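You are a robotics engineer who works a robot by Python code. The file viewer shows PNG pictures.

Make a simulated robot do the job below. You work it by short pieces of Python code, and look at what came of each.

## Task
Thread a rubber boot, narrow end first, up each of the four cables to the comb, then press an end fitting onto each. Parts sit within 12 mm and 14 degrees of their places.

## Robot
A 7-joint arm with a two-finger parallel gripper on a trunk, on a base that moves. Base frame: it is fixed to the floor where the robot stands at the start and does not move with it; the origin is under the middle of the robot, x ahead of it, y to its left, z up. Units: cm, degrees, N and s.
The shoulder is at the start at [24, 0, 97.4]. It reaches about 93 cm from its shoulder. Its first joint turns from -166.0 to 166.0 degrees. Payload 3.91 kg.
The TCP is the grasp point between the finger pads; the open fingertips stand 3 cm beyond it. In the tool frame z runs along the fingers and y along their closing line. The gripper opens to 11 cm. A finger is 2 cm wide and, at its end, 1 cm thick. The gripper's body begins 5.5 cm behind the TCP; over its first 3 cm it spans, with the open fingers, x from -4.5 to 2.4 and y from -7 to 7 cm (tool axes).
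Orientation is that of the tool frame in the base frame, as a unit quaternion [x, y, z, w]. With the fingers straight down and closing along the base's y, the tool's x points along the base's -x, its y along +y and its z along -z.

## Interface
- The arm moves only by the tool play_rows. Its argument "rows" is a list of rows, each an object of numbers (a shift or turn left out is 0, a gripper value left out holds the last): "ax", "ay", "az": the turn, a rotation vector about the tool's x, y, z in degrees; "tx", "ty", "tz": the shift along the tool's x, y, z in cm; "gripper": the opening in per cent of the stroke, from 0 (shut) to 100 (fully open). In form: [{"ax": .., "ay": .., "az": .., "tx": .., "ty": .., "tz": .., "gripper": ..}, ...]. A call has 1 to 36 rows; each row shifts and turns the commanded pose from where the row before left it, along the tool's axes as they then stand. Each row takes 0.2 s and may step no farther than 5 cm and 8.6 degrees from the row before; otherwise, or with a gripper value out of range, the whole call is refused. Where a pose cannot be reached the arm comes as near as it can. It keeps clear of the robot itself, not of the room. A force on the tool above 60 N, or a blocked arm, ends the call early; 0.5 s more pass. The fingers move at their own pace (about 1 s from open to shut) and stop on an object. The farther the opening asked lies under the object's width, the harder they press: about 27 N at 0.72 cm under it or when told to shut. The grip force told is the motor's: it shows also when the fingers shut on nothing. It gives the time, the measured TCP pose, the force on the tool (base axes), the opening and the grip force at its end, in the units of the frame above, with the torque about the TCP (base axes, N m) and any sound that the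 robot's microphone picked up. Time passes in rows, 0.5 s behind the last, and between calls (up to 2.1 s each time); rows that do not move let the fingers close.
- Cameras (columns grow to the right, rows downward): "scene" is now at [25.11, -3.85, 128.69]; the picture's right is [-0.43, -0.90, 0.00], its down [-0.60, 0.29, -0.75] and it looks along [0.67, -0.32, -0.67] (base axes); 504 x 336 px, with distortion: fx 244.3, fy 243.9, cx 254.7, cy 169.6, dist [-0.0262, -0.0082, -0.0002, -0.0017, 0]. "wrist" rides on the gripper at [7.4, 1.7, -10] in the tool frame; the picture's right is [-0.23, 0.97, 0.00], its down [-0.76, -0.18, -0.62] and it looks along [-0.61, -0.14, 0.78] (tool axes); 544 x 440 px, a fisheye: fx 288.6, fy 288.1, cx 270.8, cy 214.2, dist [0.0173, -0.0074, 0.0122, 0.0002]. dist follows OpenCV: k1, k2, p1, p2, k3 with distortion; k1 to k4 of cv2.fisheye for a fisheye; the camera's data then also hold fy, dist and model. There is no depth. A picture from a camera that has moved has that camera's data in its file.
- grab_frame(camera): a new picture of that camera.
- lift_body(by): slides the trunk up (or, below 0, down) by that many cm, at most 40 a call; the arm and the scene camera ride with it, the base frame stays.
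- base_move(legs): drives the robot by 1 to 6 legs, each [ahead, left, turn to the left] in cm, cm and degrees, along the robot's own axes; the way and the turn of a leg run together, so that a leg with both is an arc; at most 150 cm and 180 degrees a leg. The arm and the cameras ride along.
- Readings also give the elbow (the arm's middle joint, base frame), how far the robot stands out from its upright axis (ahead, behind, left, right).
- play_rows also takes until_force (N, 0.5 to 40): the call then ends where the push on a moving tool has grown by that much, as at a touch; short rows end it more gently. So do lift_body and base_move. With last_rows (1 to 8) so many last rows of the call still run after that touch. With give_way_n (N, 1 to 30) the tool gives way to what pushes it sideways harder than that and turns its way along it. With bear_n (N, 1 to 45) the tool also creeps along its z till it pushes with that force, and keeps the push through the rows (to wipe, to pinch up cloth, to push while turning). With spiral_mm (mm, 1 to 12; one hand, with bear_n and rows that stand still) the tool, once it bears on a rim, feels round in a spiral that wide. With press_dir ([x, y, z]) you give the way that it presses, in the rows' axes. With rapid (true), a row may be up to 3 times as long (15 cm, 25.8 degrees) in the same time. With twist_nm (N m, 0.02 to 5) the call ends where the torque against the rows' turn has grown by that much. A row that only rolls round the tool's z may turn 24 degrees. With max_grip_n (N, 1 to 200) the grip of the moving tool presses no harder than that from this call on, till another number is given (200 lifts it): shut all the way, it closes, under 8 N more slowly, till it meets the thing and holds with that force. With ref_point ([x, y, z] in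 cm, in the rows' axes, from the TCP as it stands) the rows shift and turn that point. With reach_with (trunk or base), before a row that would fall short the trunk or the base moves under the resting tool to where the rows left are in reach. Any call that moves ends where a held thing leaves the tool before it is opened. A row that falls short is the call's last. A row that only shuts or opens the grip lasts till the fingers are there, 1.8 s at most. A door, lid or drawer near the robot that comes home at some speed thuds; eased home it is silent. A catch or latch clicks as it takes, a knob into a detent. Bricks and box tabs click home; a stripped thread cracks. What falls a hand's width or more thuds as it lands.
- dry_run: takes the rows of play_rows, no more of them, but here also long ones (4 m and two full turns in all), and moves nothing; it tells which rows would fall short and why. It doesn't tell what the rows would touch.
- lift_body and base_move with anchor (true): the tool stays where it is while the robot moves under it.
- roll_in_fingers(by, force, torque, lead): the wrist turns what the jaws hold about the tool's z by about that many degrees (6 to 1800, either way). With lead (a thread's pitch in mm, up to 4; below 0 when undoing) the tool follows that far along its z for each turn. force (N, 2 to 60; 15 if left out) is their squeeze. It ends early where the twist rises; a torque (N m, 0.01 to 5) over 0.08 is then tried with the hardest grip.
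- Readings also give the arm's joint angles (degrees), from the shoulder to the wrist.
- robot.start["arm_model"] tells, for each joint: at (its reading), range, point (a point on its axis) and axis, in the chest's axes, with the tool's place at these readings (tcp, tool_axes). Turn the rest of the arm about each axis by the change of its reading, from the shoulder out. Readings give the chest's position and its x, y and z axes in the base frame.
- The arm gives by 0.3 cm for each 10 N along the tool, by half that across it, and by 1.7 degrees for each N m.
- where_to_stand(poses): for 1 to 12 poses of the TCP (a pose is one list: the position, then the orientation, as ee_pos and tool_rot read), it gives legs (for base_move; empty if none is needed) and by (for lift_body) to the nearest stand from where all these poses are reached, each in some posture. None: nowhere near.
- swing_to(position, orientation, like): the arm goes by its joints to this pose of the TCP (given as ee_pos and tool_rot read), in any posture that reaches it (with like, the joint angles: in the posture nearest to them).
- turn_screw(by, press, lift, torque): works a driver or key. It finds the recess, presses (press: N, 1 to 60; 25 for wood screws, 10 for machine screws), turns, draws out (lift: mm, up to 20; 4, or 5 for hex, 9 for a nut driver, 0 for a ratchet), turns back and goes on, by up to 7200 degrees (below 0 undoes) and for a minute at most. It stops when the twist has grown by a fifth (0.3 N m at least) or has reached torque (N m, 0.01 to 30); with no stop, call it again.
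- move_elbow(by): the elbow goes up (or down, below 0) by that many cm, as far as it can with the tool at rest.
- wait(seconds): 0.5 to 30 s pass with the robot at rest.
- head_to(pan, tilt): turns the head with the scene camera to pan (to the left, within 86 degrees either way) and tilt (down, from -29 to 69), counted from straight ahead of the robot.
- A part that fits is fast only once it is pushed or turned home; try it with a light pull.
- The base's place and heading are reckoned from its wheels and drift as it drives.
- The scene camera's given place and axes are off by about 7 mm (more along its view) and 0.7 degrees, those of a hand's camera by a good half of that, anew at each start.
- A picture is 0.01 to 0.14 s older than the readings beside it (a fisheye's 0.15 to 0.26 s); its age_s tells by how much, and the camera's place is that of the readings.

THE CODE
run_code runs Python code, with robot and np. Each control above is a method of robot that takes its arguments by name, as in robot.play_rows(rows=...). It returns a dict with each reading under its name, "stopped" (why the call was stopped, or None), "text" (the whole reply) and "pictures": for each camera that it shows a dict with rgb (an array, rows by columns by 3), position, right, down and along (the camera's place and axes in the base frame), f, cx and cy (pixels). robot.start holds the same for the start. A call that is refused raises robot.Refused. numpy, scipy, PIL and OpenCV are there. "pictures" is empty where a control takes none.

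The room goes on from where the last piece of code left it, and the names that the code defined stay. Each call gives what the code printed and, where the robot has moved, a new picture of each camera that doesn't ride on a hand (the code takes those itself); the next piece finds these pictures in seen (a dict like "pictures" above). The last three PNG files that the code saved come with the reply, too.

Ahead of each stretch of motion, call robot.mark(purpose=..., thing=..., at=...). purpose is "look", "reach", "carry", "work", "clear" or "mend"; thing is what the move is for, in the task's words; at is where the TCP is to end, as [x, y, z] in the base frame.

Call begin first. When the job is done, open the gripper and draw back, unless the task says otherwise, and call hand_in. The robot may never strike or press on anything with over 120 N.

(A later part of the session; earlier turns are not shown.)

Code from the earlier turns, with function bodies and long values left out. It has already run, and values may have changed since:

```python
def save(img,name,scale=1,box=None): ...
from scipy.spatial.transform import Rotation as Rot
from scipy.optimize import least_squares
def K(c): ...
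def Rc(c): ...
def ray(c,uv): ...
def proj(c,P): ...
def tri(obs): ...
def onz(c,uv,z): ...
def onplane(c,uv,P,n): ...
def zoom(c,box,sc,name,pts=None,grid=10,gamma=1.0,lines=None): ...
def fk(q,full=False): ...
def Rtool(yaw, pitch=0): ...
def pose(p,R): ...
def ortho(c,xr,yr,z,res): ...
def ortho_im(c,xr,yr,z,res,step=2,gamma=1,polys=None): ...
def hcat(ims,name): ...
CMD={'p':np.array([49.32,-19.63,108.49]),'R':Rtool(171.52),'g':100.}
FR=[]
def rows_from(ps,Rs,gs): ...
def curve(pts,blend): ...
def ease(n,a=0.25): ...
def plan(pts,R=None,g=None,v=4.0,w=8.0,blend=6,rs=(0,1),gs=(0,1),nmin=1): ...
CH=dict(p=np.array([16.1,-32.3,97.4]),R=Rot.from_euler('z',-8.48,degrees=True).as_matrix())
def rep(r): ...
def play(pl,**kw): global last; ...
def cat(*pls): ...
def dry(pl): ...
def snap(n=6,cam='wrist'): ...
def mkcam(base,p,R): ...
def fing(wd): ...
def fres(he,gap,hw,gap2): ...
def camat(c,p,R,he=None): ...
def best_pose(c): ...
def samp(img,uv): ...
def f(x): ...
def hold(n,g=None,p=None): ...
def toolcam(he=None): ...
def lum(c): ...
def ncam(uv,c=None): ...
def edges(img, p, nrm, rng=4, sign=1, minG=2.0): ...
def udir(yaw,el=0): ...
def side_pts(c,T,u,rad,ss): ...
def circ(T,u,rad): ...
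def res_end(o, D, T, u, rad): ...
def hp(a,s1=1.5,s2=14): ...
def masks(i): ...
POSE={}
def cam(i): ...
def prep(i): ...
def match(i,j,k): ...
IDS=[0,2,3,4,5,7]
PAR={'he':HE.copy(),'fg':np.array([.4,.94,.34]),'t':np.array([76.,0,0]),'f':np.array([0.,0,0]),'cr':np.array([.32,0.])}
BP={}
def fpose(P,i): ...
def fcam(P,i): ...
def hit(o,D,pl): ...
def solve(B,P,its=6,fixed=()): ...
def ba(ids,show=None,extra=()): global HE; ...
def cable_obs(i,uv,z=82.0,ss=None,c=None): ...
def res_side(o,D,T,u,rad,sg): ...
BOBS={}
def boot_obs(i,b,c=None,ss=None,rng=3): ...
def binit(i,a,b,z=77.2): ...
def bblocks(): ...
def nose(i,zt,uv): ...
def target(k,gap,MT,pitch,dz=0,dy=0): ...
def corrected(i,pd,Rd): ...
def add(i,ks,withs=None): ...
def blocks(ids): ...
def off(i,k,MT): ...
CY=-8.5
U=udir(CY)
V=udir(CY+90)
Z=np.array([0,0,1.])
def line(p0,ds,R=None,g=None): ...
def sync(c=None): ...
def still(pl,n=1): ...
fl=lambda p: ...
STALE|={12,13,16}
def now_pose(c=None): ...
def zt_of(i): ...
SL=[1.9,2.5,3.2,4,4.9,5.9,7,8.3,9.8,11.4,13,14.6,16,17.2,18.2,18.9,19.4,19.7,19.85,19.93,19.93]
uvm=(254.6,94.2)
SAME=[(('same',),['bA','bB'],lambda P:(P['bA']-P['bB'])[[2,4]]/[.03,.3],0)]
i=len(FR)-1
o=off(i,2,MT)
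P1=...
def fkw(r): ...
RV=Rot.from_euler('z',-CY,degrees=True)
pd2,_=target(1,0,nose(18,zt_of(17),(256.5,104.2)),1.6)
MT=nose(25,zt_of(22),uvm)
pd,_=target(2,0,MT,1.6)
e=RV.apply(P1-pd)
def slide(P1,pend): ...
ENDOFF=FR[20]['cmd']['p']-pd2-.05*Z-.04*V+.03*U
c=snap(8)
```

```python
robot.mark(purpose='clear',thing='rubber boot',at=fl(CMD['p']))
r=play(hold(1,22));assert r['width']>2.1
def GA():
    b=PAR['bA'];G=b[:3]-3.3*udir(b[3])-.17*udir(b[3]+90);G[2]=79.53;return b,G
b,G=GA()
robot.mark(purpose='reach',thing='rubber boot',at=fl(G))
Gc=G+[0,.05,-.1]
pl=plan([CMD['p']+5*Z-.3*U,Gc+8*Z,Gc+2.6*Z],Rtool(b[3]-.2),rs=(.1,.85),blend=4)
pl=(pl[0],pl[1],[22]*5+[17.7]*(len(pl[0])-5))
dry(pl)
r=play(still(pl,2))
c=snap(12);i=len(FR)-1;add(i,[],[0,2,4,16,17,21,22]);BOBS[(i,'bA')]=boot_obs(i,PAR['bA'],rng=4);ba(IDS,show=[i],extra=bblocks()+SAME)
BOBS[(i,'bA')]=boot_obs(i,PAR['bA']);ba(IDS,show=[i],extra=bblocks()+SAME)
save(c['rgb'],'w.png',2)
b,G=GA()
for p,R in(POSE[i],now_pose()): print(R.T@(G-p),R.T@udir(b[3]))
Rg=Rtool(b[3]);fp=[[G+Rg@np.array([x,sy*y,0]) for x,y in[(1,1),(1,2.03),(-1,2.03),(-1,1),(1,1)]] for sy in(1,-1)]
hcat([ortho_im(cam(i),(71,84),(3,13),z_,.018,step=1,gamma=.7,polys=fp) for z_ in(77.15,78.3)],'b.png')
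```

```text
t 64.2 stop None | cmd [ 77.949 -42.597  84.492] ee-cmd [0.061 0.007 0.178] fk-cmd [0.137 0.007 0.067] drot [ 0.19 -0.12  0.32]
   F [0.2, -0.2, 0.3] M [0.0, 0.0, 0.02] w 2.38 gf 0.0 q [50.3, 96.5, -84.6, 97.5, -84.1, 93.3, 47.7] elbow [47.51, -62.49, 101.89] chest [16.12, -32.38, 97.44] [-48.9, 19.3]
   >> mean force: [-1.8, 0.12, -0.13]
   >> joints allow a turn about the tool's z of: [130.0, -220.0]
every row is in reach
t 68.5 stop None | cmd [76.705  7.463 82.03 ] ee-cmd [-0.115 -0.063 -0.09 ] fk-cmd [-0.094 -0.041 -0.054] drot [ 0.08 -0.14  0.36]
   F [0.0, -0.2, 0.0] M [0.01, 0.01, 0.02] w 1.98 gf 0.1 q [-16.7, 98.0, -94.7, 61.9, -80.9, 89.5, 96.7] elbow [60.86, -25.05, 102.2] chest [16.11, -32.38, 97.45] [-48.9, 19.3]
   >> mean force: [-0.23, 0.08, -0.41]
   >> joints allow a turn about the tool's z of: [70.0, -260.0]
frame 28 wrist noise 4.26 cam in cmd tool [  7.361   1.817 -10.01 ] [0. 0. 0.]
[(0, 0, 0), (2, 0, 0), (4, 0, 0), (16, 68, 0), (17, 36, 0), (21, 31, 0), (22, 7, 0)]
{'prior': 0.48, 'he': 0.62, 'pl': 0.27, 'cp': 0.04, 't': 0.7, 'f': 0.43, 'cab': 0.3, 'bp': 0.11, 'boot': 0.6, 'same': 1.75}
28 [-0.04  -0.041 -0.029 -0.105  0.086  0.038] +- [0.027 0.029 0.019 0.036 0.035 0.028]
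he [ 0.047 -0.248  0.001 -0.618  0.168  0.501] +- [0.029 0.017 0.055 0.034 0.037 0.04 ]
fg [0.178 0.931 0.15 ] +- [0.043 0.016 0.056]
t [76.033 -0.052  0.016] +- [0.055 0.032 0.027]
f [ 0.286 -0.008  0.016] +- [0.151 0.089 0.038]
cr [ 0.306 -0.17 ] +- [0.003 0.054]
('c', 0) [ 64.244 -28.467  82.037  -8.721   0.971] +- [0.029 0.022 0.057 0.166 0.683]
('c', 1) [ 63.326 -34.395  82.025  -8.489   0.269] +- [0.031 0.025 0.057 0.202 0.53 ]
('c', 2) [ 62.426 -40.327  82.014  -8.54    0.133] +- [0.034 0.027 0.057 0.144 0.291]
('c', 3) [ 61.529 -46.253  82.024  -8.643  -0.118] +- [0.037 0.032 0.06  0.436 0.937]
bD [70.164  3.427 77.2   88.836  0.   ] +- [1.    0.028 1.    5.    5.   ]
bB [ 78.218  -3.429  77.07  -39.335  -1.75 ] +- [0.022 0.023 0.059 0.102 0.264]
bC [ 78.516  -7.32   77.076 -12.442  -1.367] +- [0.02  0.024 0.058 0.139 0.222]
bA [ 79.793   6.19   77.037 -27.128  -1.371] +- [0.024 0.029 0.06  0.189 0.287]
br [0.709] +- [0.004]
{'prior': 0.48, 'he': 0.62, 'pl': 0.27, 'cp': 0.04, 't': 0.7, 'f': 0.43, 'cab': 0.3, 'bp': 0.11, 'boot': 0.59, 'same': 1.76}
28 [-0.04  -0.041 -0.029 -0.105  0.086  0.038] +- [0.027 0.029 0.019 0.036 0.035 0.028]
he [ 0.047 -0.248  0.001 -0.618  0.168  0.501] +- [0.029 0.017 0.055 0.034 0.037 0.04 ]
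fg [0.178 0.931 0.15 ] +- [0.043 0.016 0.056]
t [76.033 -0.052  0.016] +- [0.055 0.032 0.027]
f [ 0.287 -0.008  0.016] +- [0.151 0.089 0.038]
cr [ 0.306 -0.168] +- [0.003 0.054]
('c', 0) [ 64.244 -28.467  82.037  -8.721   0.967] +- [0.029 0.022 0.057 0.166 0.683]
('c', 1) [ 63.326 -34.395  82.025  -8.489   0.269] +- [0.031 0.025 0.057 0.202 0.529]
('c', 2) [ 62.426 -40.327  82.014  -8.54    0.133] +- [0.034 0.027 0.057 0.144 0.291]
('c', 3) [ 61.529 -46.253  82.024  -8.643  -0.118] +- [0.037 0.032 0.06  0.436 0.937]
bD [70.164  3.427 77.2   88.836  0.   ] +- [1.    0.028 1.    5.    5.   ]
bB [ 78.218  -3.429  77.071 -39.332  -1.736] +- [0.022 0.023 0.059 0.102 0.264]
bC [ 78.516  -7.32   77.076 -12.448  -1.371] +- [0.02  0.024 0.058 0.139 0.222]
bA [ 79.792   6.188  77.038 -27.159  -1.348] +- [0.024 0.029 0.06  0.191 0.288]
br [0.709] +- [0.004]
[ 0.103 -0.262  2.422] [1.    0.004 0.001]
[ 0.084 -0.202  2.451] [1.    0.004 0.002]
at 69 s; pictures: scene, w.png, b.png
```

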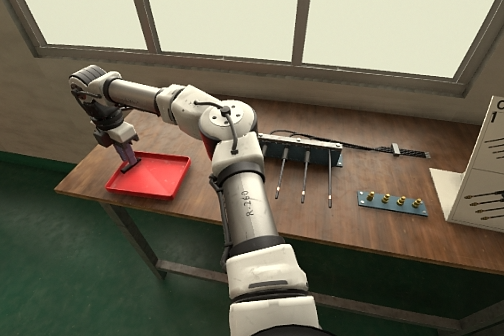

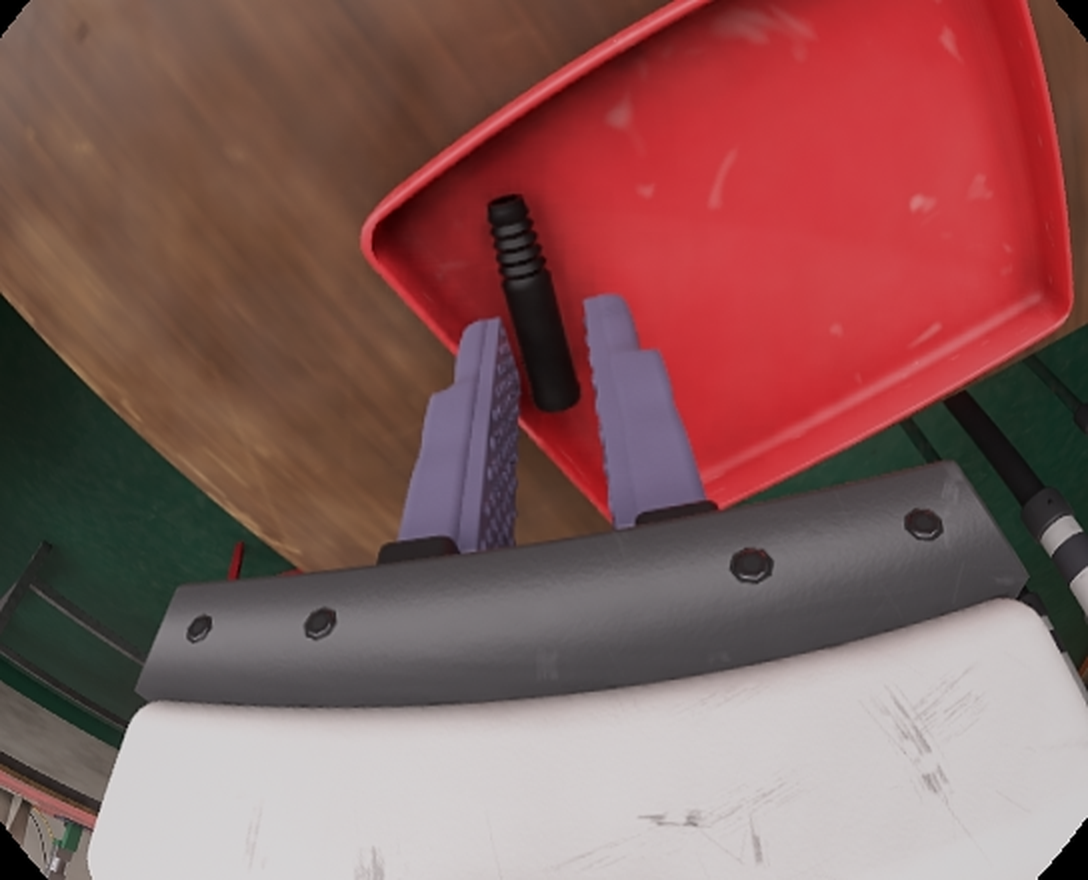

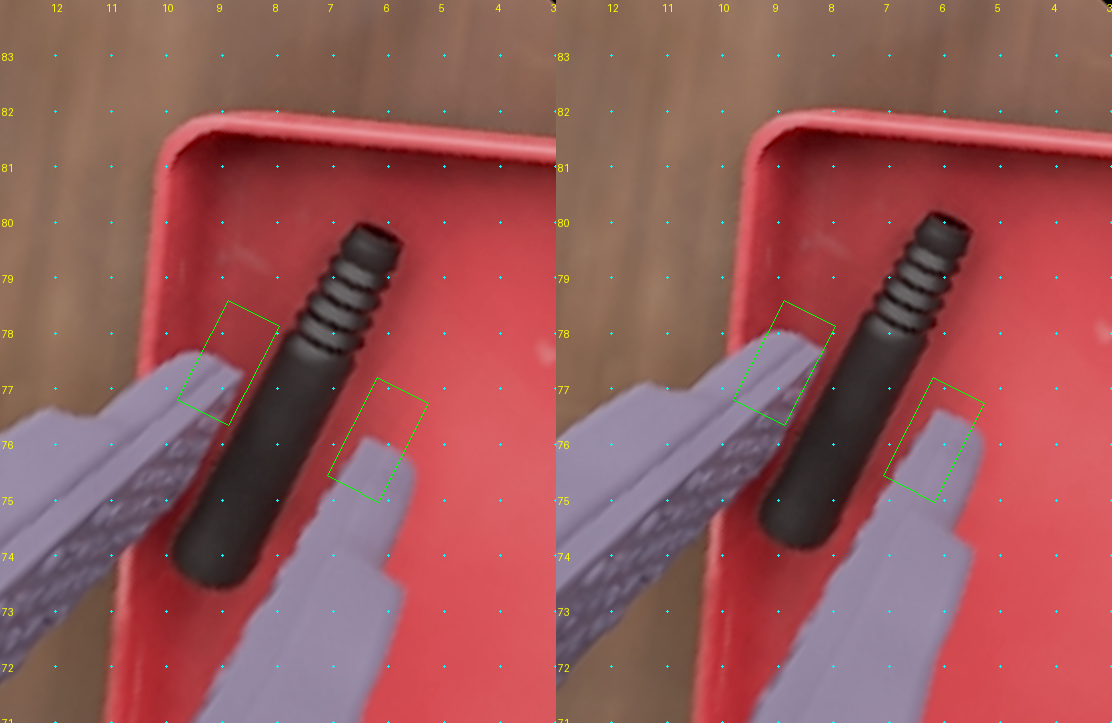

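```python
G=b[:3]-2.9*udir(b[3])-.22*udir(b[3]+90);G[2]=79.5
p,R=POSE[28];Gc=CMD['p']+G-p-.06*udir(b[3]+90)
r=play(plan([Gc+1.6*Z,Gc],v=.5,blend=.5),until_force=3)
if not r['stopped'] and abs(r['force'][2])<2.5:
    r=play(hold(4,0))
c=snap(12);save(c['rgb'],'w.png',2);zoom(c,(225,100,325,250),7,'a.png',gamma=.7)
```

```text
t 70.2 stop None | cmd [77.224  7.368 79.579] ee-cmd [-0.094 -0.098  0.071] fk-cmd [-0.039 -0.083  0.092] drot [ 0.08 -0.14  0.36]
   F [-0.2, -0.3, 0.1] M [0.01, 0.04, -0.01] w 1.98 gf 0.0 q [-16.9, 96.2, -95.8, 60.9, -81.8, 87.9, 95.9] elbow [60.95, -24.89, 100.93] chest [16.11, -32.38, 97.44] [-48.9, 19.3]
   >> joints allow a turn about the tool's z of: [70.0, -260.0]
t 71.6 stop None | cmd [77.224  7.368 79.579] ee-cmd [-0.094 -0.078  0.061] fk-cmd [-0.006 -0.096  0.092] drot [ 0.08 -0.14  0.36]
   F [-0.2, -0.4, -0.2] M [-0.01, -0.01, -0.02] w 1.31 gf 15.6 q [-16.9, 96.2, -95.8, 60.9, -81.9, 87.9, 95.9] elbow [60.95, -24.89, 100.93] chest [16.12, -32.38, 97.44] [-48.9, 19.3]
   >> mean force: [-0.02, 0.04, 0.0]
   >> joints allow a turn about the tool's z of: [70.0, -260.0]
frame 29 wrist noise 4.93 cam in cmd tool [  7.463   1.86  -10.191] [0. 0. 0.]
at 72 s; pictures: scene, w.png, a.png
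```

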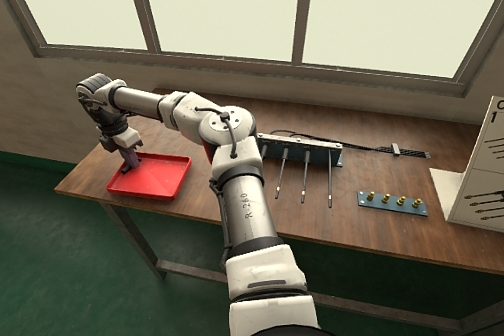

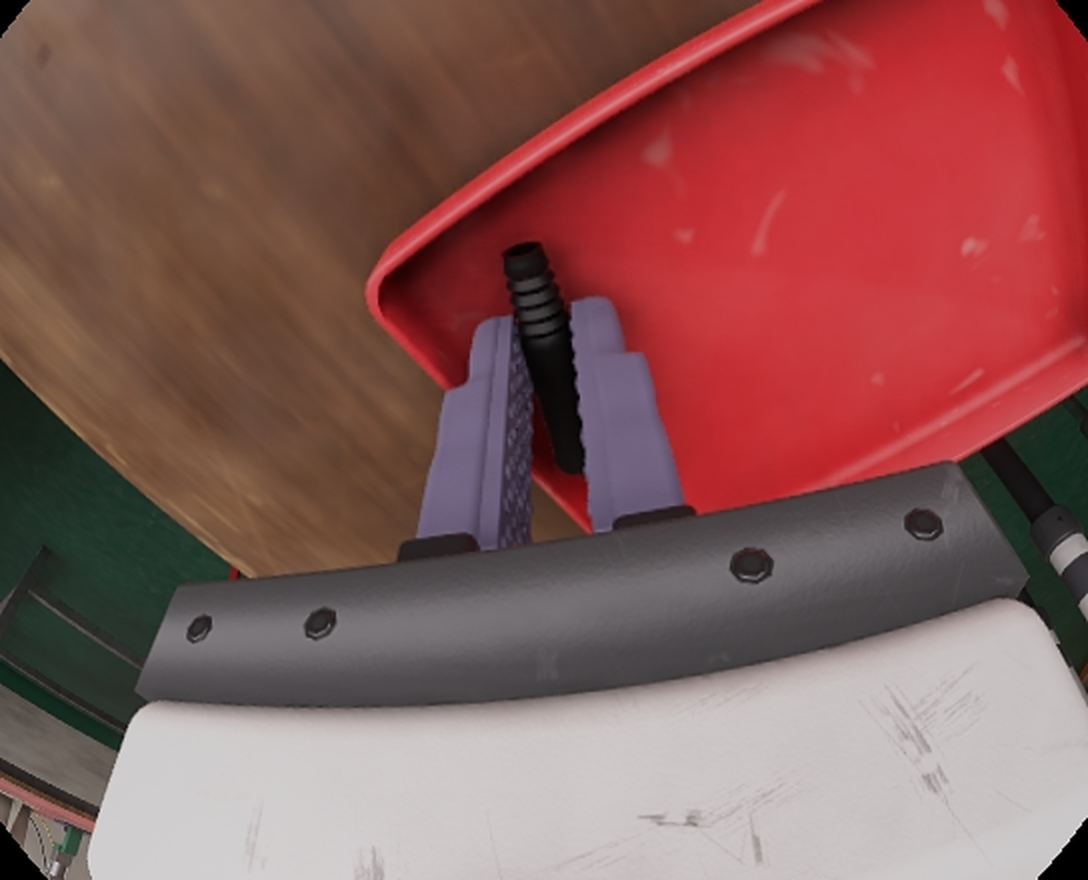

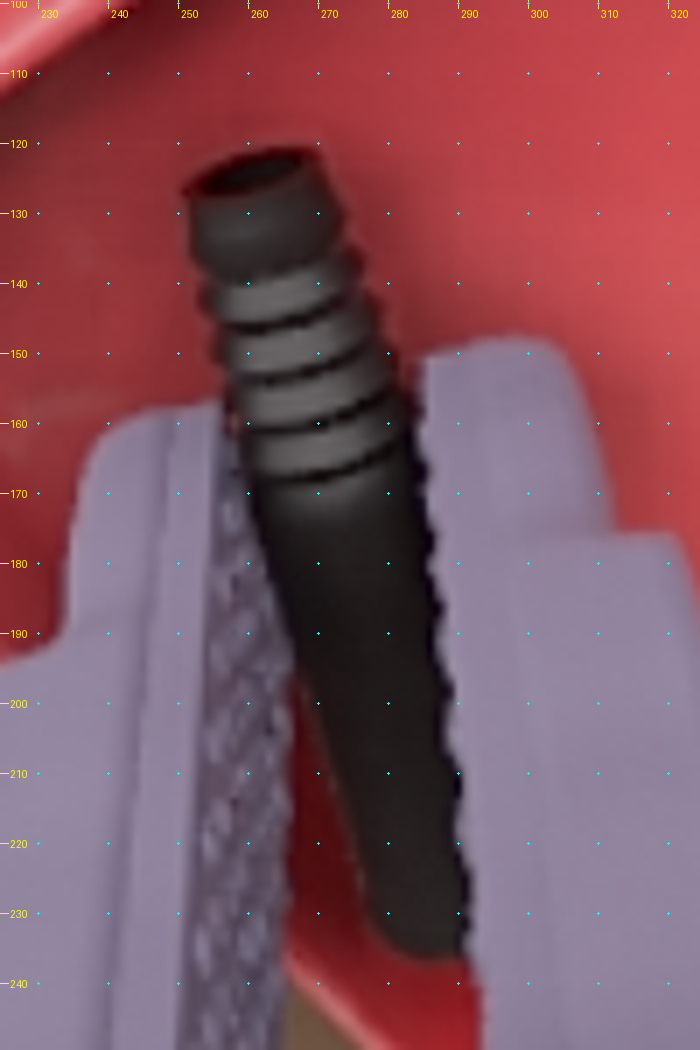

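```python
add(29,[],[16,17,21,22,28]);ba(IDS,show=[29],extra=bblocks()+SAME)
ztA=lambda:POSE[29][0][2]-(PAR['bA'][2]+PAR['bB'][2])/2+.01
uvm=(260.5,124);MT=nose(29,ztA(),uvm)
pd,Rd=target(3,.55,MT,1.5)
robot.mark(purpose='carry',thing='rubber boot',at=fl(pd))
Rcorr=Rot.from_rotvec([-.05,0,-.2],degrees=True).as_matrix()
pc=pd+.04*V+.03*Z
pl=plan([CMD['p']+8.5*Z-.3*V,pc+4*Z-2.5*U+6*V,pc-2.2*U,pc-.7*U],Rcorr@Rd,rs=(.1,.85),blend=5)
pl=cat(pl,line(pc,[-.25,0,0,0],pl[1][-1]))
dry(pl)
r=play(pl)
c=snap(16);i=len(FR)-1
add(i,[1,2,3],[7,11,18,23,24,25]);ba(IDS,show=[i],extra=bblocks()+SAME)
MT=nose(i,ztA(),uvm);o=off(i,3,MT);print('off',o)
save(c['rgb'],'w.png',2);zoom(c,(205,40,305,155),8,'a.png',gamma=.6,pts=[proj(cam(i),PAR[('c',3)][:3]),proj(toolcam(),MT)])
```

```text
[(16, 67, 0), (17, 36, 0), (21, 30, 0), (22, 8, 0), (28, 80, 0)]
{'prior': 0.51, 'he': 0.62, 'pl': 0.17, 'cp': 0.04, 't': 0.7, 'f': 0.43, 'cab': 0.3, 'bp': 0.11, 'boot': 0.6, 'same': 1.83}
29 [-0.019  0.001  0.053  0.001  0.083  0.077] +- [0.024 0.025 0.016 0.028 0.028 0.024]
he [ 0.048 -0.251  0.002 -0.619  0.179  0.509] +- [0.028 0.016 0.053 0.034 0.035 0.038]
fg [0.178 0.931 0.149] +- [0.043 0.016 0.055]
t [76.03  -0.051  0.003] +- [0.055 0.032 0.026]
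f [ 0.277 -0.009  0.005] +- [0.15  0.089 0.037]
cr [ 0.306 -0.169] +- [0.003 0.054]
('c', 0) [ 64.245 -28.467  82.034  -8.728   0.967] +- [0.029 0.022 0.056 0.166 0.683]
('c', 1) [ 63.326 -34.395  82.023  -8.496   0.27 ] +- [0.031 0.024 0.056 0.201 0.529]
('c', 2) [ 62.425 -40.326  82.013  -8.547   0.133] +- [0.033 0.027 0.056 0.143 0.291]
('c', 3) [ 61.527 -46.253  82.025  -8.65   -0.117] +- [0.036 0.031 0.059 0.436 0.937]
bD [70.164  3.427 77.2   88.836 -0.   ] +- [1.    0.028 1.    5.    5.   ]
bB [ 78.218  -3.429  77.062 -39.338  -1.734] +- [0.021 0.022 0.058 0.1   0.264]
bC [ 78.516  -7.322  77.068 -12.454  -1.371] +- [0.02  0.023 0.057 0.138 0.222]
bA [ 79.792   6.189  77.027 -27.164  -1.335] +- [0.023 0.027 0.059 0.19  0.287]
br [0.709] +- [0.004]
nose radii [0.478 0.48  0.487 0.5   0.515 0.534] M [ 2.733 -0.056  2.703] -> [ 2.733 -0.064  2.703] True
every row is in reach
t 76.9 stop None | cmd [ 58.208 -45.781  84.686] ee-cmd [ 0.062 -0.169  0.154] fk-cmd [ 0.104 -0.121  0.1  ] drot [0.06 0.12 0.1 ]
   F [0.4, 0.1, -0.2] M [-0.01, -0.03, 0.01] w 1.3 gf 15.5 q [79.2, 93.5, -77.3, 133.5, -79.9, 95.9, 55.3] elbow [30.74, -69.46, 100.35] chest [16.12, -32.38, 97.41] [-48.9, 19.3]
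   >> mean force: [-0.15, -0.05, 0.14]
   >> joints allow a turn about the tool's z of: [120.0, -230.0]
frame 30 wrist noise 3.9 cam in cmd tool [  7.56    1.957 -10.117] [0. 0. 0.]
[(7, 46, 13), (11, 54, 27), (18, 50, 30), (23, 67, 33), (24, 67, 33), (25, 69, 33)]
{'prior': 0.55, 'he': 0.56, 'pl': 0.16, 'cp': 0.04, 't': 0.7, 'f': 0.43, 'cab': 0.3, 'bp': 0.11, 'boot': 0.6, 'same': 1.92}
30 [-0.085  0.019 -0.037 -0.002 -0.056 -0.035] +- [0.023 0.024 0.016 0.019 0.019 0.018]
he [ 0.046 -0.257  0.004 -0.615  0.199  0.492] +- [0.028 0.016 0.053 0.033 0.033 0.035]
fg [0.177 0.931 0.147] +- [0.043 0.016 0.055]
t [76.036 -0.059 -0.005] +- [0.054 0.031 0.025]
f [ 0.335  0.006 -0.   ] +- [0.141 0.086 0.034]
cr [ 0.306 -0.159] +- [0.003 0.054]
('c', 0) [ 64.258 -28.469  82.038  -8.701   0.97 ] +- [0.028 0.021 0.056 0.165 0.683]
('c', 1) [ 63.346 -34.395  82.032  -8.459   0.317] +- [0.03  0.023 0.056 0.199 0.525]
('c', 2) [ 62.446 -40.325  82.021  -8.52    0.133] +- [0.031 0.025 0.055 0.142 0.291]
('c', 3) [ 61.552 -46.25   82.033  -8.698  -0.26 ] +- [0.034 0.028 0.056 0.21  0.508]
bD [70.164  3.427 77.2   88.836  0.   ] +- [1.    0.028 1.    5.    5.   ]
bB [ 78.219  -3.429  77.063 -39.306  -1.738] +- [0.021 0.022 0.058 0.099 0.264]
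bC [ 78.516  -7.32   77.069 -12.425  -1.377] +- [0.02  0.022 0.057 0.137 0.222]
bA [ 79.791   6.187  77.026 -27.137  -1.328] +- [0.023 0.026 0.059 0.189 0.287]
br [0.708] +- [0.004]
nose radii [0.487 0.49  0.502 0.514 0.532 0.561] M [ 2.732 -0.058  2.703] -> [ 2.732 -0.046  2.703] True
off [ 0.547  0.147 -0.105]
at 77 s; pictures: scene, w.png, a.png
```

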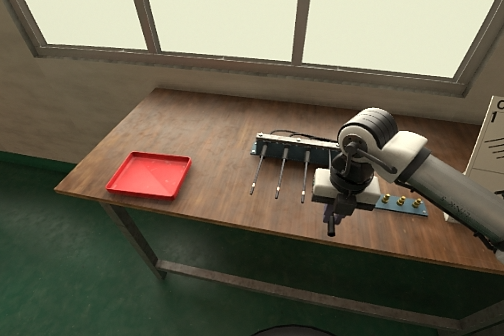

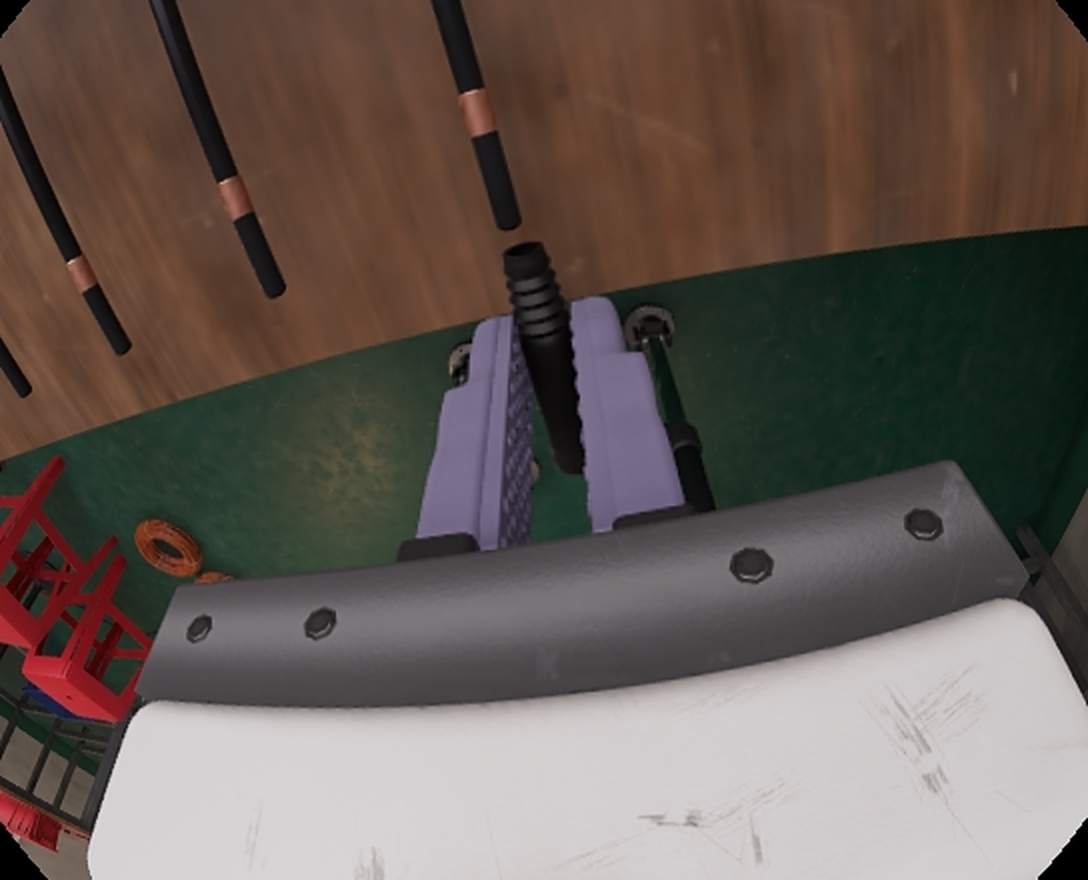

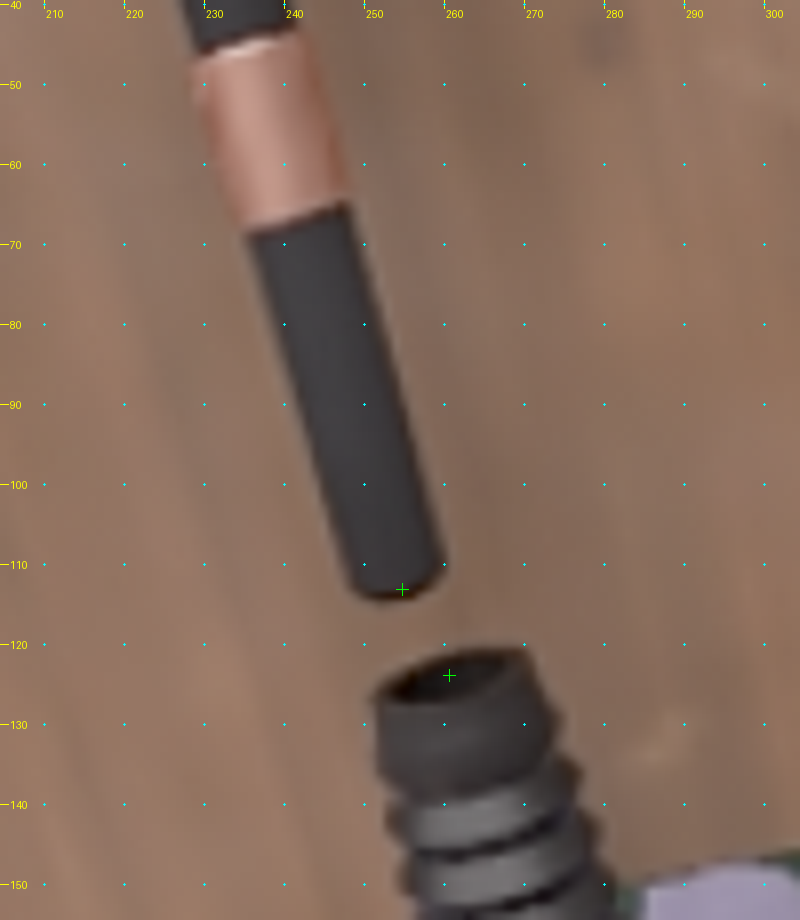

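```python
P1=CMD['p']+.6*o[1]*V+.6*o[2]*Z+o[0]*U
robot.mark(purpose='work',thing='rubber boot',at=fl(P1+19.9*U))
r=play(line(P1,[-.35,-.2,-.2,-.2]))
c=snap(16);i=len(FR)-1
add(i,[1,2,3],[23,25,30]);ba(IDS,show=[i],extra=bblocks()+SAME)
MT=nose(i,ztA(),uvm);o=off(i,3,MT);print('off',o)
if np.hypot(o[1],o[2])<.13:
    P1=CMD['p']+.6*o[1]*V+.6*o[2]*Z+o[0]*U
    r=play(line(P1,[-.05,.15,.45,.9,1.4]),until_force=3)
    c=snap(8)
zoom(c,(195,20,315,155),7,'a.png',gamma=.6)
```

```text
t 77.8 stop None | cmd [ 58.564 -45.745  84.622] ee-cmd [-0.014 -0.085  0.188] fk-cmd [ 0.002 -0.143  0.178] drot [-0.18  0.02  0.21]
   F [0.0, -0.2, 0.1] M [0.01, -0.02, -0.01] w 1.3 gf 15.5 q [78.8, 93.6, -77.4, 133.1, -80.0, 95.9, 55.4] elbow [31.26, -69.62, 100.29] chest [16.12, -32.37, 97.41] [-48.9, 19.3]
   >> mean force: [0.25, -0.22, -0.19]
   >> joints allow a turn about the tool's z of: [120.0, -230.0]
frame 31 wrist noise 3.77 cam in cmd tool [  7.399   1.937 -10.115] [0. 0. 0.]
[(23, 66, 30), (25, 68, 30), (30, 141, 34)]
{'prior': 0.51, 'he': 0.57, 'pl': 0.2, 'cp': 0.04, 't': 0.7, 'f': 0.43, 'cab': 0.32, 'bp': 0.11, 'boot': 0.61, 'same': 1.94}
31 [ 0.013  0.05  -0.012  0.084 -0.001 -0.04 ] +- [0.021 0.021 0.015 0.018 0.018 0.018]
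he [ 0.047 -0.255  0.003 -0.617  0.194  0.491] +- [0.028 0.016 0.053 0.033 0.031 0.034]
fg [0.177 0.931 0.148] +- [0.043 0.016 0.055]
t [76.037 -0.059 -0.01 ] +- [0.054 0.031 0.025]
f [ 0.339  0.001 -0.003] +- [0.139 0.085 0.033]
cr [ 0.305 -0.147] +- [0.003 0.054]
('c', 0) [ 64.257 -28.475  82.04   -8.701   0.981] +- [0.028 0.02  0.056 0.164 0.683]
('c', 1) [ 63.349 -34.401  82.038  -8.443   0.384] +- [0.029 0.022 0.055 0.199 0.524]
('c', 2) [ 62.445 -40.333  82.023  -8.519   0.132] +- [0.03  0.023 0.055 0.142 0.291]
('c', 3) [ 61.554 -46.259  82.032  -8.631  -0.099] +- [0.033 0.026 0.056 0.164 0.43 ]
bD [70.164  3.427 77.2   88.836 -0.   ] +- [1.    0.028 1.    5.    5.   ]
bB [ 78.218  -3.43   77.062 -39.305  -1.735] +- [0.021 0.022 0.058 0.098 0.264]
bC [ 78.516  -7.322  77.068 -12.425  -1.376] +- [0.02  0.022 0.057 0.137 0.222]
bA [ 79.792   6.188  77.024 -27.139  -1.323] +- [0.023 0.026 0.059 0.188 0.287]
br [0.708] +- [0.004]
nose radii [0.487 0.49  0.502 0.514 0.532 0.559] M [ 2.732 -0.058  2.704] -> [ 2.732 -0.046  2.704] True
off [ 0.219  0.003 -0.11 ]
t 79.3 stop None | cmd [ 60.166 -45.983  84.556] ee-cmd [ 0.134 -0.397 -0.016] fk-cmd [ 0.109 -0.201 -0.017] drot [-0.07  0.01  0.09]
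   F [-0.3, -0.4, 0.0] M [-0.01, 0.01, -0.01] w 1.3 gf 15.4 q [76.8, 93.7, -78.5, 130.1, -80.9, 95.6, 54.3] elbow [32.09, -69.27, 100.43] chest [16.11, -32.38, 97.41] [-48.9, 19.3]
   >> joints allow a turn about the tool's z of: [120.0, -220.0]
frame 32 wrist noise 3.31 cam in cmd tool [ 7.637  2.014 -9.964] [0. 0. 0.]
at 79 s; pictures: scene, a.png
```

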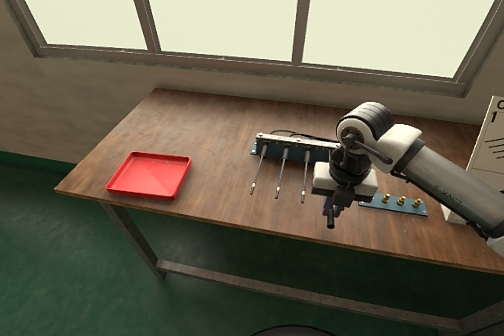

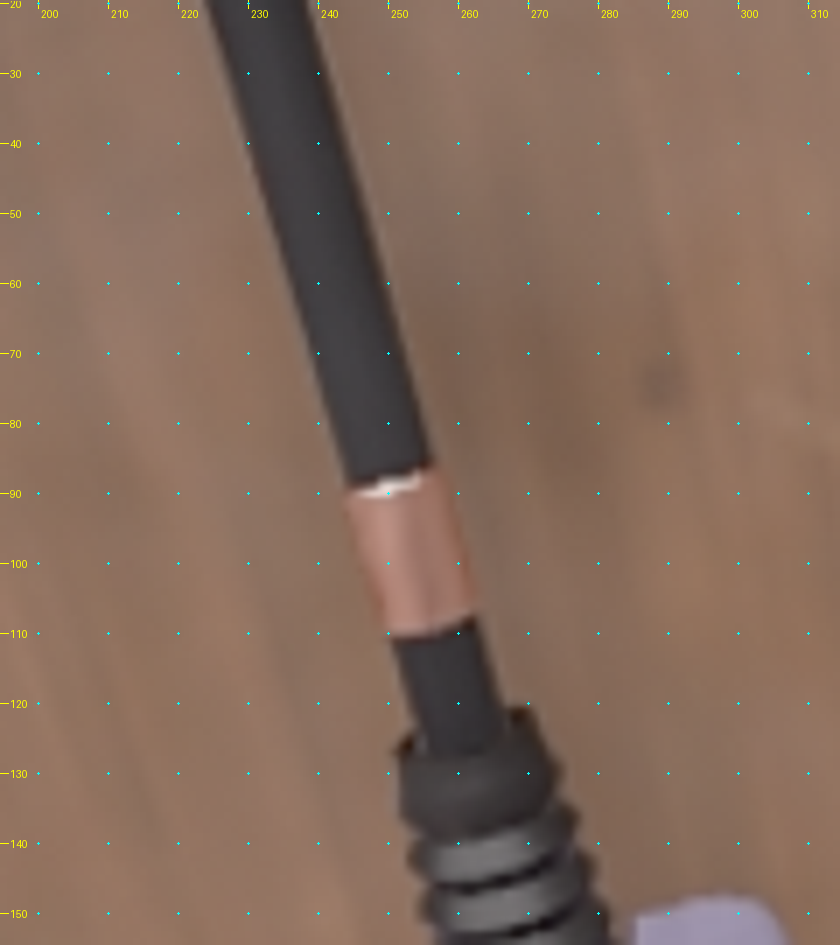

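```python
pd,_=target(3,0,MT,1.5)
r=play(slide(P1,pd+ENDOFF-.06*U+.04*V))
c=snap(20);save(c['rgb'],'w.png',2);zoom(c,(380,140,544,240),9,'a.png',gamma=.7)
```

```text
t 83.5 stop None | cmd [ 78.501 -48.798  84.711] ee-cmd [ 0.069 -0.102 -0.001] fk-cmd [ 0.02  -0.028 -0.055] drot [-0.07  0.01  0.21]
   F [-0.5, 0.7, -0.1] M [0.01, -0.03, -0.02] w 1.3 gf 15.0 q [54.3, 95.1, -83.6, 93.0, -85.5, 95.0, 39.3] elbow [45.56, -64.04, 101.11] chest [16.11, -32.38, 97.43] [-48.9, 19.3]
   >> joints allow a turn about the tool's z of: [130.0, -210.0]
frame 33 wrist noise 3.85 cam in cmd tool [ 7.498  2.    -9.963] [0. 0. 0.]
at 84 s; pictures: scene, w.png, a.png
```

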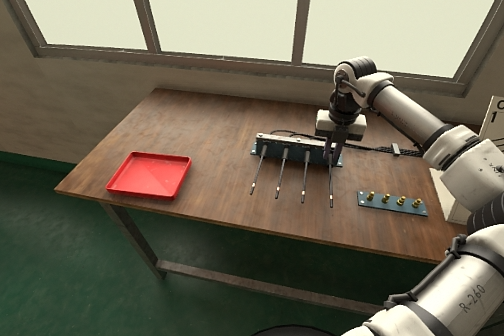

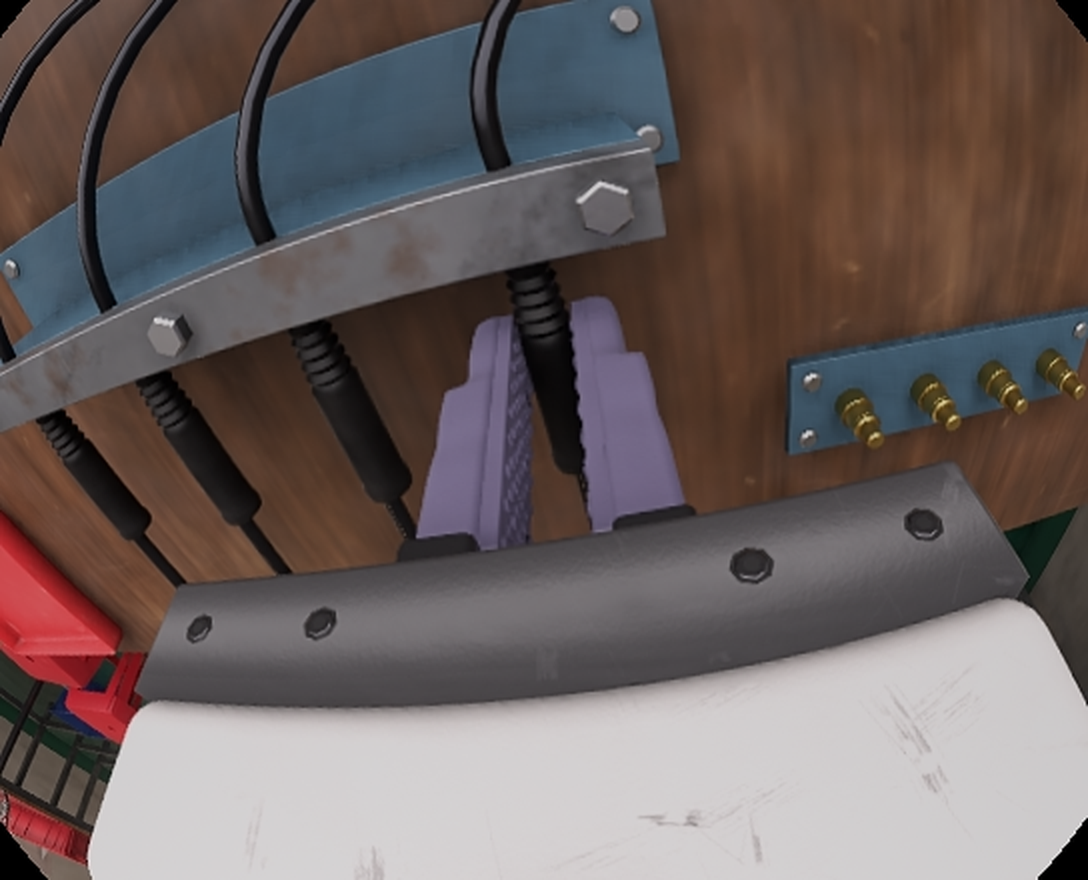

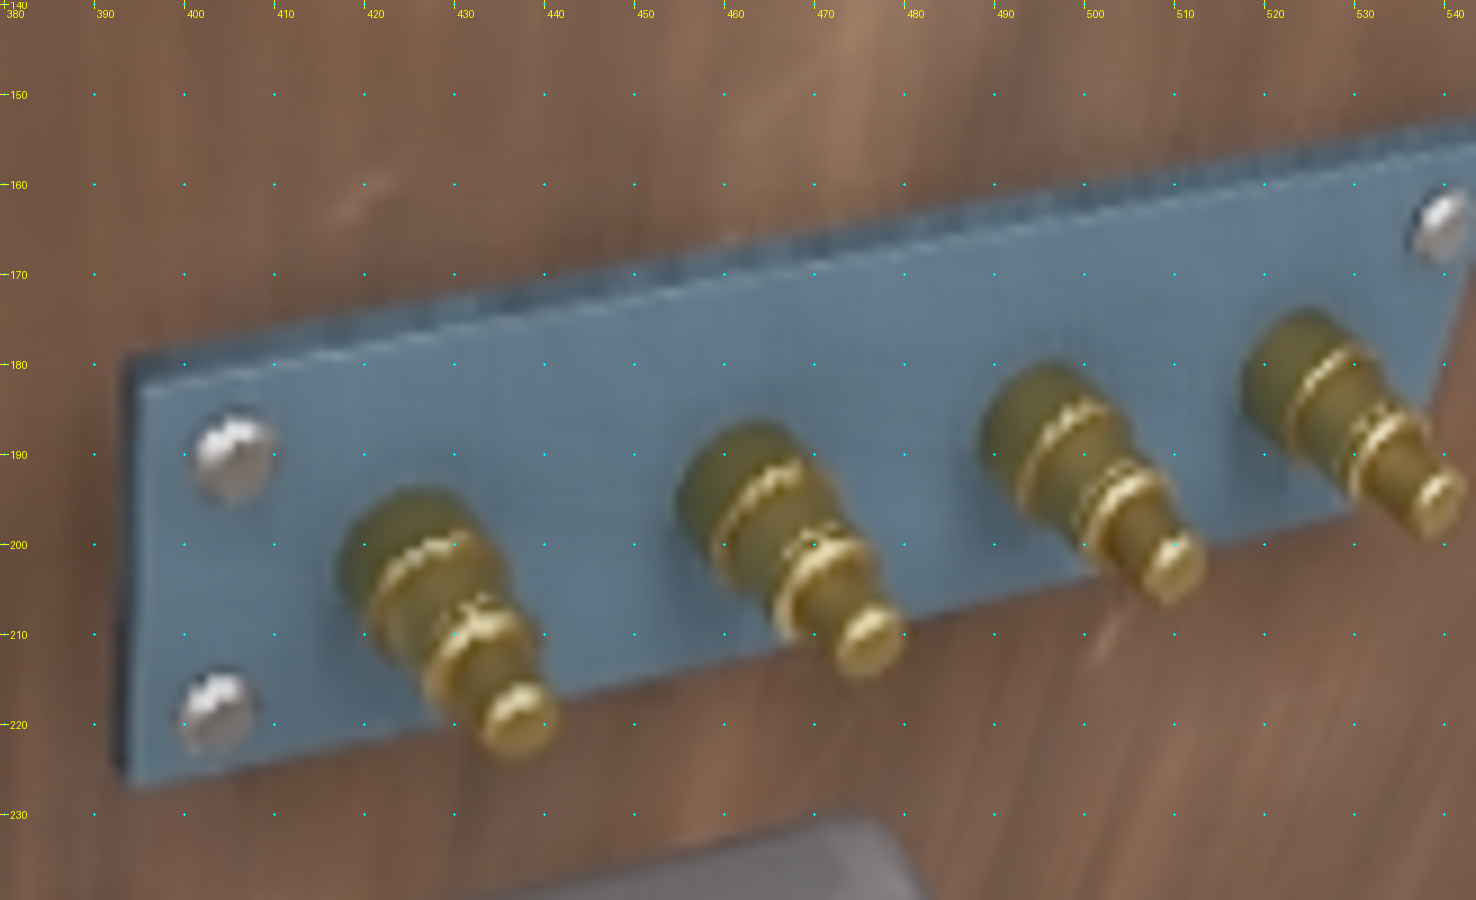

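```python
STALE|={20,27,33}
add(20,[],[13,18,21,22,30]);add(27,[],[13,20,18,21,23,30]);add(33,[],[13,20,27,23,30,31]);ba(IDS,show=[20,27,33],extra=bblocks()+SAME)
c33=cam(33)
zoom(FR[33],(195,60,315,195),7,'a.png',gamma=.6)
b0=onz(c33,(393.3,179),76.04);print('plate corner',b0,onplane(c33,(394.8,183),b0,U))
FB=[onz(c33,uv,76.54) for uv in[(426,202),(462.5,194.7),(495.8,187.5),(524.3,181.5)]]
print(FB)
def vplane(c,P):
    n=c['position']-P;n[2]=0;return n/np.linalg.norm(n)
for P,uv in zip(FB,[(437.3,220),(476.3,211.3),(509.8,203.3),(539,196)]): print(onplane(c33,uv,P,vplane(c33,P)))
P=FB[0];d=np.linalg.norm(P-c33['position']);print('cm/px',d/288)
zoom(FR[27],(450,140,544,210),12,'b.png',gamma=.7)
```

```text
[(13, 125, 0), (18, 14, 0), (21, 47, 0), (22, 37, 0), (30, 13, 0)]
[(13, 71, 0), (20, 89, 0), (18, 15, 0), (21, 34, 0), (23, 8, 0), (30, 14, 0)]
[(13, 33, 0), (20, 22, 0), (27, 66, 0), (23, 3, 0), (30, 9, 0), (31, 11, 0)]
{'prior': 0.48, 'he': 0.58, 'pl': 0.15, 'cp': 0.04, 't': 0.7, 'f': 0.43, 'cab': 0.32, 'bp': 0.11, 'boot': 0.6, 'same': 1.88}
20 [-0.038  0.022 -0.011 -0.012 -0.003  0.007] +- [0.019 0.019 0.015 0.018 0.023 0.022]
27 [-0.047  0.104  0.026 -0.001 -0.272 -0.138] +- [0.021 0.02  0.016 0.018 0.023 0.023]
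33 [-0.028  0.056  0.005 -0.012  0.038 -0.017] +- [0.025 0.023 0.019 0.02  0.03  0.025]
he [ 0.046 -0.255  0.005 -0.618  0.192  0.492] +- [0.028 0.016 0.053 0.033 0.031 0.033]
fg [0.177 0.93  0.146] +- [0.043 0.016 0.055]
t [76.033 -0.056 -0.004] +- [0.054 0.031 0.024]
f [0.325 0.002 0.003] +- [0.136 0.085 0.033]
cr [ 0.305 -0.148] +- [0.003 0.054]
('c', 0) [ 64.258 -28.473  82.037  -8.7     0.971] +- [0.027 0.02  0.056 0.164 0.683]
('c', 1) [ 63.349 -34.399  82.034  -8.441   0.386] +- [0.029 0.021 0.055 0.199 0.524]
('c', 2) [ 62.445 -40.332  82.019  -8.518   0.13 ] +- [0.03  0.023 0.055 0.142 0.291]
('c', 3) [ 61.554 -46.26   82.028  -8.63   -0.101] +- [0.032 0.025 0.056 0.163 0.43 ]
bD [70.164  3.427 77.2   88.836  0.   ] +- [1.    0.028 1.    5.    5.   ]
bB [ 78.216  -3.432  77.061 -39.309  -1.73 ] +- [0.021 0.022 0.058 0.098 0.264]
bC [ 78.515  -7.323  77.067 -12.427  -1.373] +- [0.02  0.022 0.057 0.137 0.222]
bA [ 79.79    6.184  77.025 -27.142  -1.327] +- [0.023 0.026 0.059 0.188 0.287]
br [0.708] +- [0.004]
plate corner [ 71.483 -56.389  76.04 ] [ 71.496 -56.305  76.621]
[array([ 68.442, -58.932,  76.54 ]), array([ 67.847, -62.694,  76.54 ]), array([ 67.276, -66.595,  76.54 ]), array([ 66.675, -70.437,  76.54 ])]
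[ 68.419 -58.882  78.957]
[ 67.852 -62.702  78.989]
[ 67.23  -66.54   78.952]
[ 66.642 -70.405  78.95 ]
cm/px 0.09060816622880852
at 84 s; pictures: a.png, b.png
```

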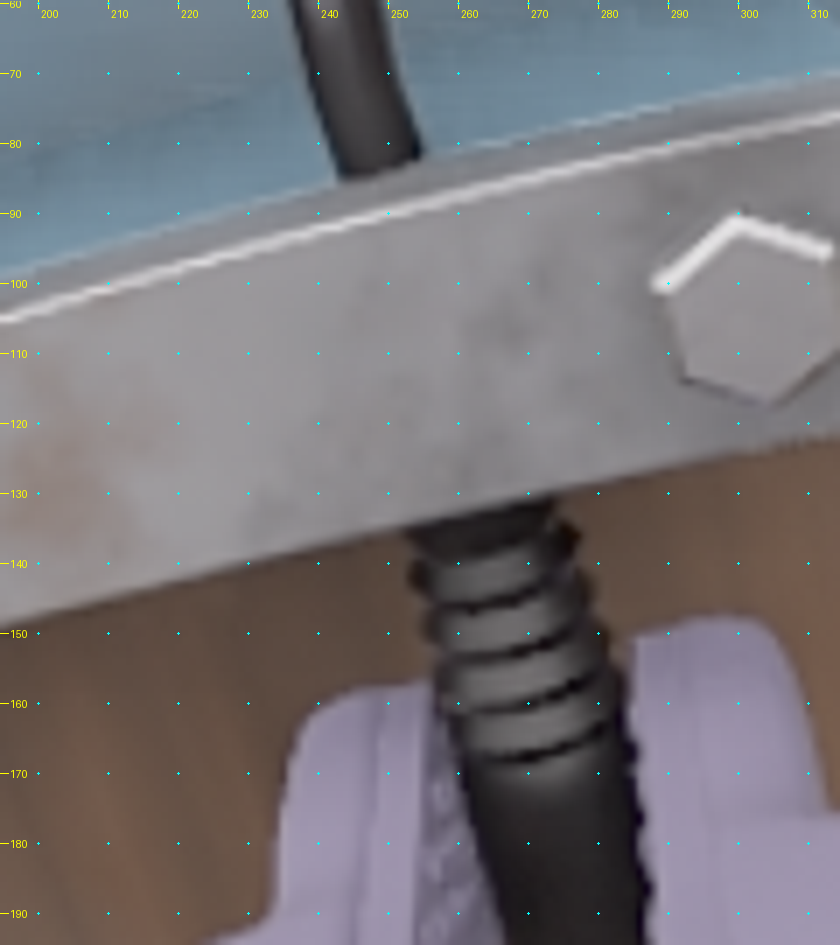

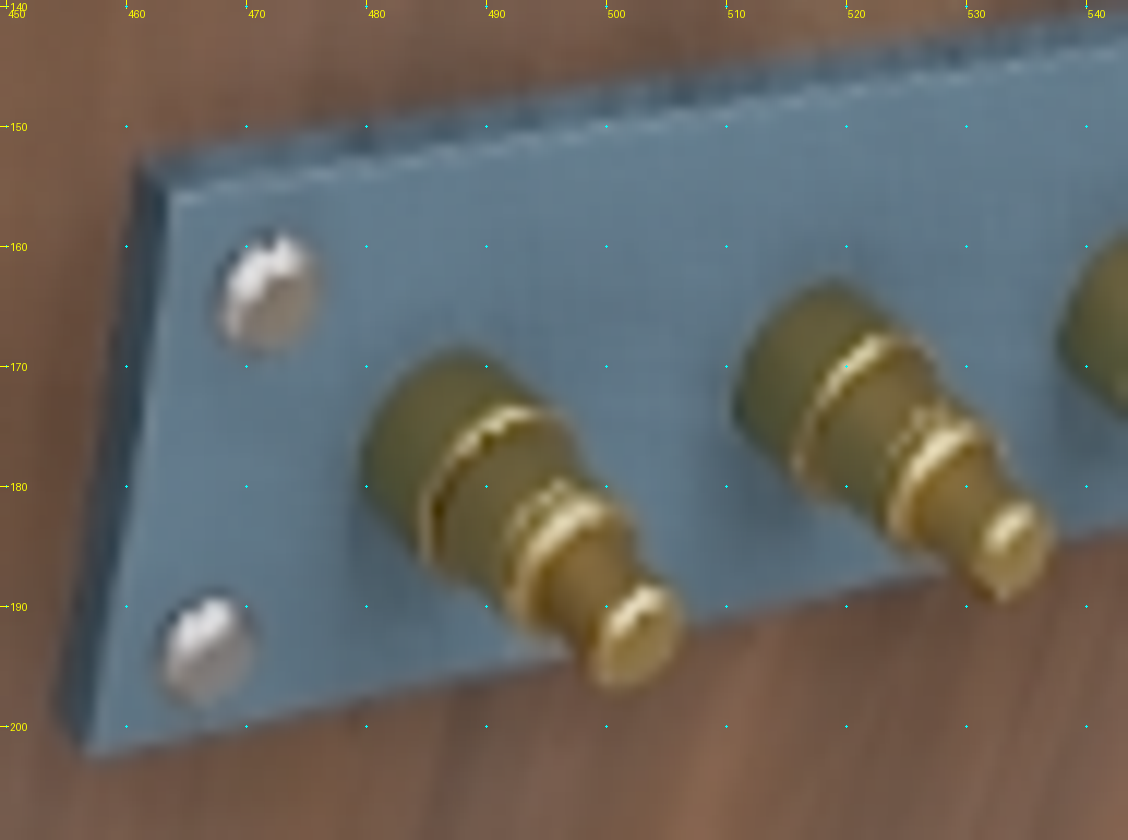

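```python
S5=snap(10,'scene')
scr=[onz(c33,uv,76.72) for uv in[(405.5,190.5),(403.5,218.7),(540,164.5)]];print(scr)
cor=[onz(c33,uv,76.62) for uv in[(394.8,183),(393.7,227.3)]];print(cor)
# register scene picture S2 on plate screws and cable tips
S2=FR[1]
pts3=np.array(scr[:2]+cor+[PAR[('c',0)][:3],PAR[('c',3)][:3],scr[2]]);pts2=np.array([(360.8,192.3),(362,201.3),(356.8,190.2),(358,203.8),(251.8,193.5),(329.7,206.5),(420.8,201.5)])
def adj(c,x): return mkcam(c,c['position']+x[:3],Rot.from_rotvec(np.radians(x[3:])).as_matrix()@Rc(c))
o_=least_squares(lambda x:np.r_[(proj(adj(S2,x),pts3)-pts2).ravel()/.3,x/.7],np.zeros(6));print(o_.x,o_.fun);S2a=adj(S2,o_.x)
for a,b_,d in zip([(437.3,220),(476.3,211.3),(509.8,203.3),(539,196)],[(372,191.8),(387.5,194.4),(403,196.6),(418.7,199)],[(502.7,193),(533.8,185.5),None,None]):
    print('top',tri([(c33,a),(S2a,b_)]),tri([(c33,a),(cam(27),d)]) if d else '')
for a,b_ in zip([(426,202),(462.5,194.7),(495.8,187.5),(524.3,181.5)],[(369.2,198),(384.3,200.3),(399.6,202.7),(414.8,205)]):
    print('base',tri([(c33,a),(S2a,b_)]))
zoom(S5,(350,180,435,225),14,'c.png')
```

```text
frame 34 scene noise 0.73 cam in cmd tool [-51.512  -8.683 -44.927] [0. 0. 0.]
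[array([ 70.516, -57.091,  76.72 ]), array([ 67.567, -56.624,  76.72 ]), array([ 68.247, -72.199,  76.72 ])]
[array([ 71.495, -56.305,  76.62 ]), array([ 66.829, -55.65 ,  76.62 ])]
[ 0.138  0.712 -0.992  0.193  0.428 -0.073] [-0.125  0.836 -1.046  0.077  0.187 -1.168  1.519 -0.323  0.454  0.52  -1.021 -0.388  0.016  0.523  0.198  1.017 -1.418  0.276  0.611 -0.104]
top (array([ 68.761, -58.735,  79.28 ]), [0.006, 0.006]) (array([ 68.736, -58.739,  79.268]), [0.011, 0.011])
top (array([ 68.144, -62.506,  79.247]), [0.01, 0.01]) (array([ 68.182, -62.494,  79.268]), [0.014, 0.014])
top (array([ 67.605, -66.22 ,  79.276]), [0.008, 0.008]) 
top (array([ 67.044, -69.975,  79.277]), [0.025, 0.025]) 
base (array([ 68.697, -58.821,  76.817]), [0.004, 0.004])
base (array([ 68.113, -62.548,  76.833]), [0.03, 0.03])
base (array([ 67.552, -66.364,  76.819]), [0.001, 0.001])
base (array([ 66.995, -70.096,  76.843]), [0.018, 0.018])
at 84 s; pictures: c.png
```

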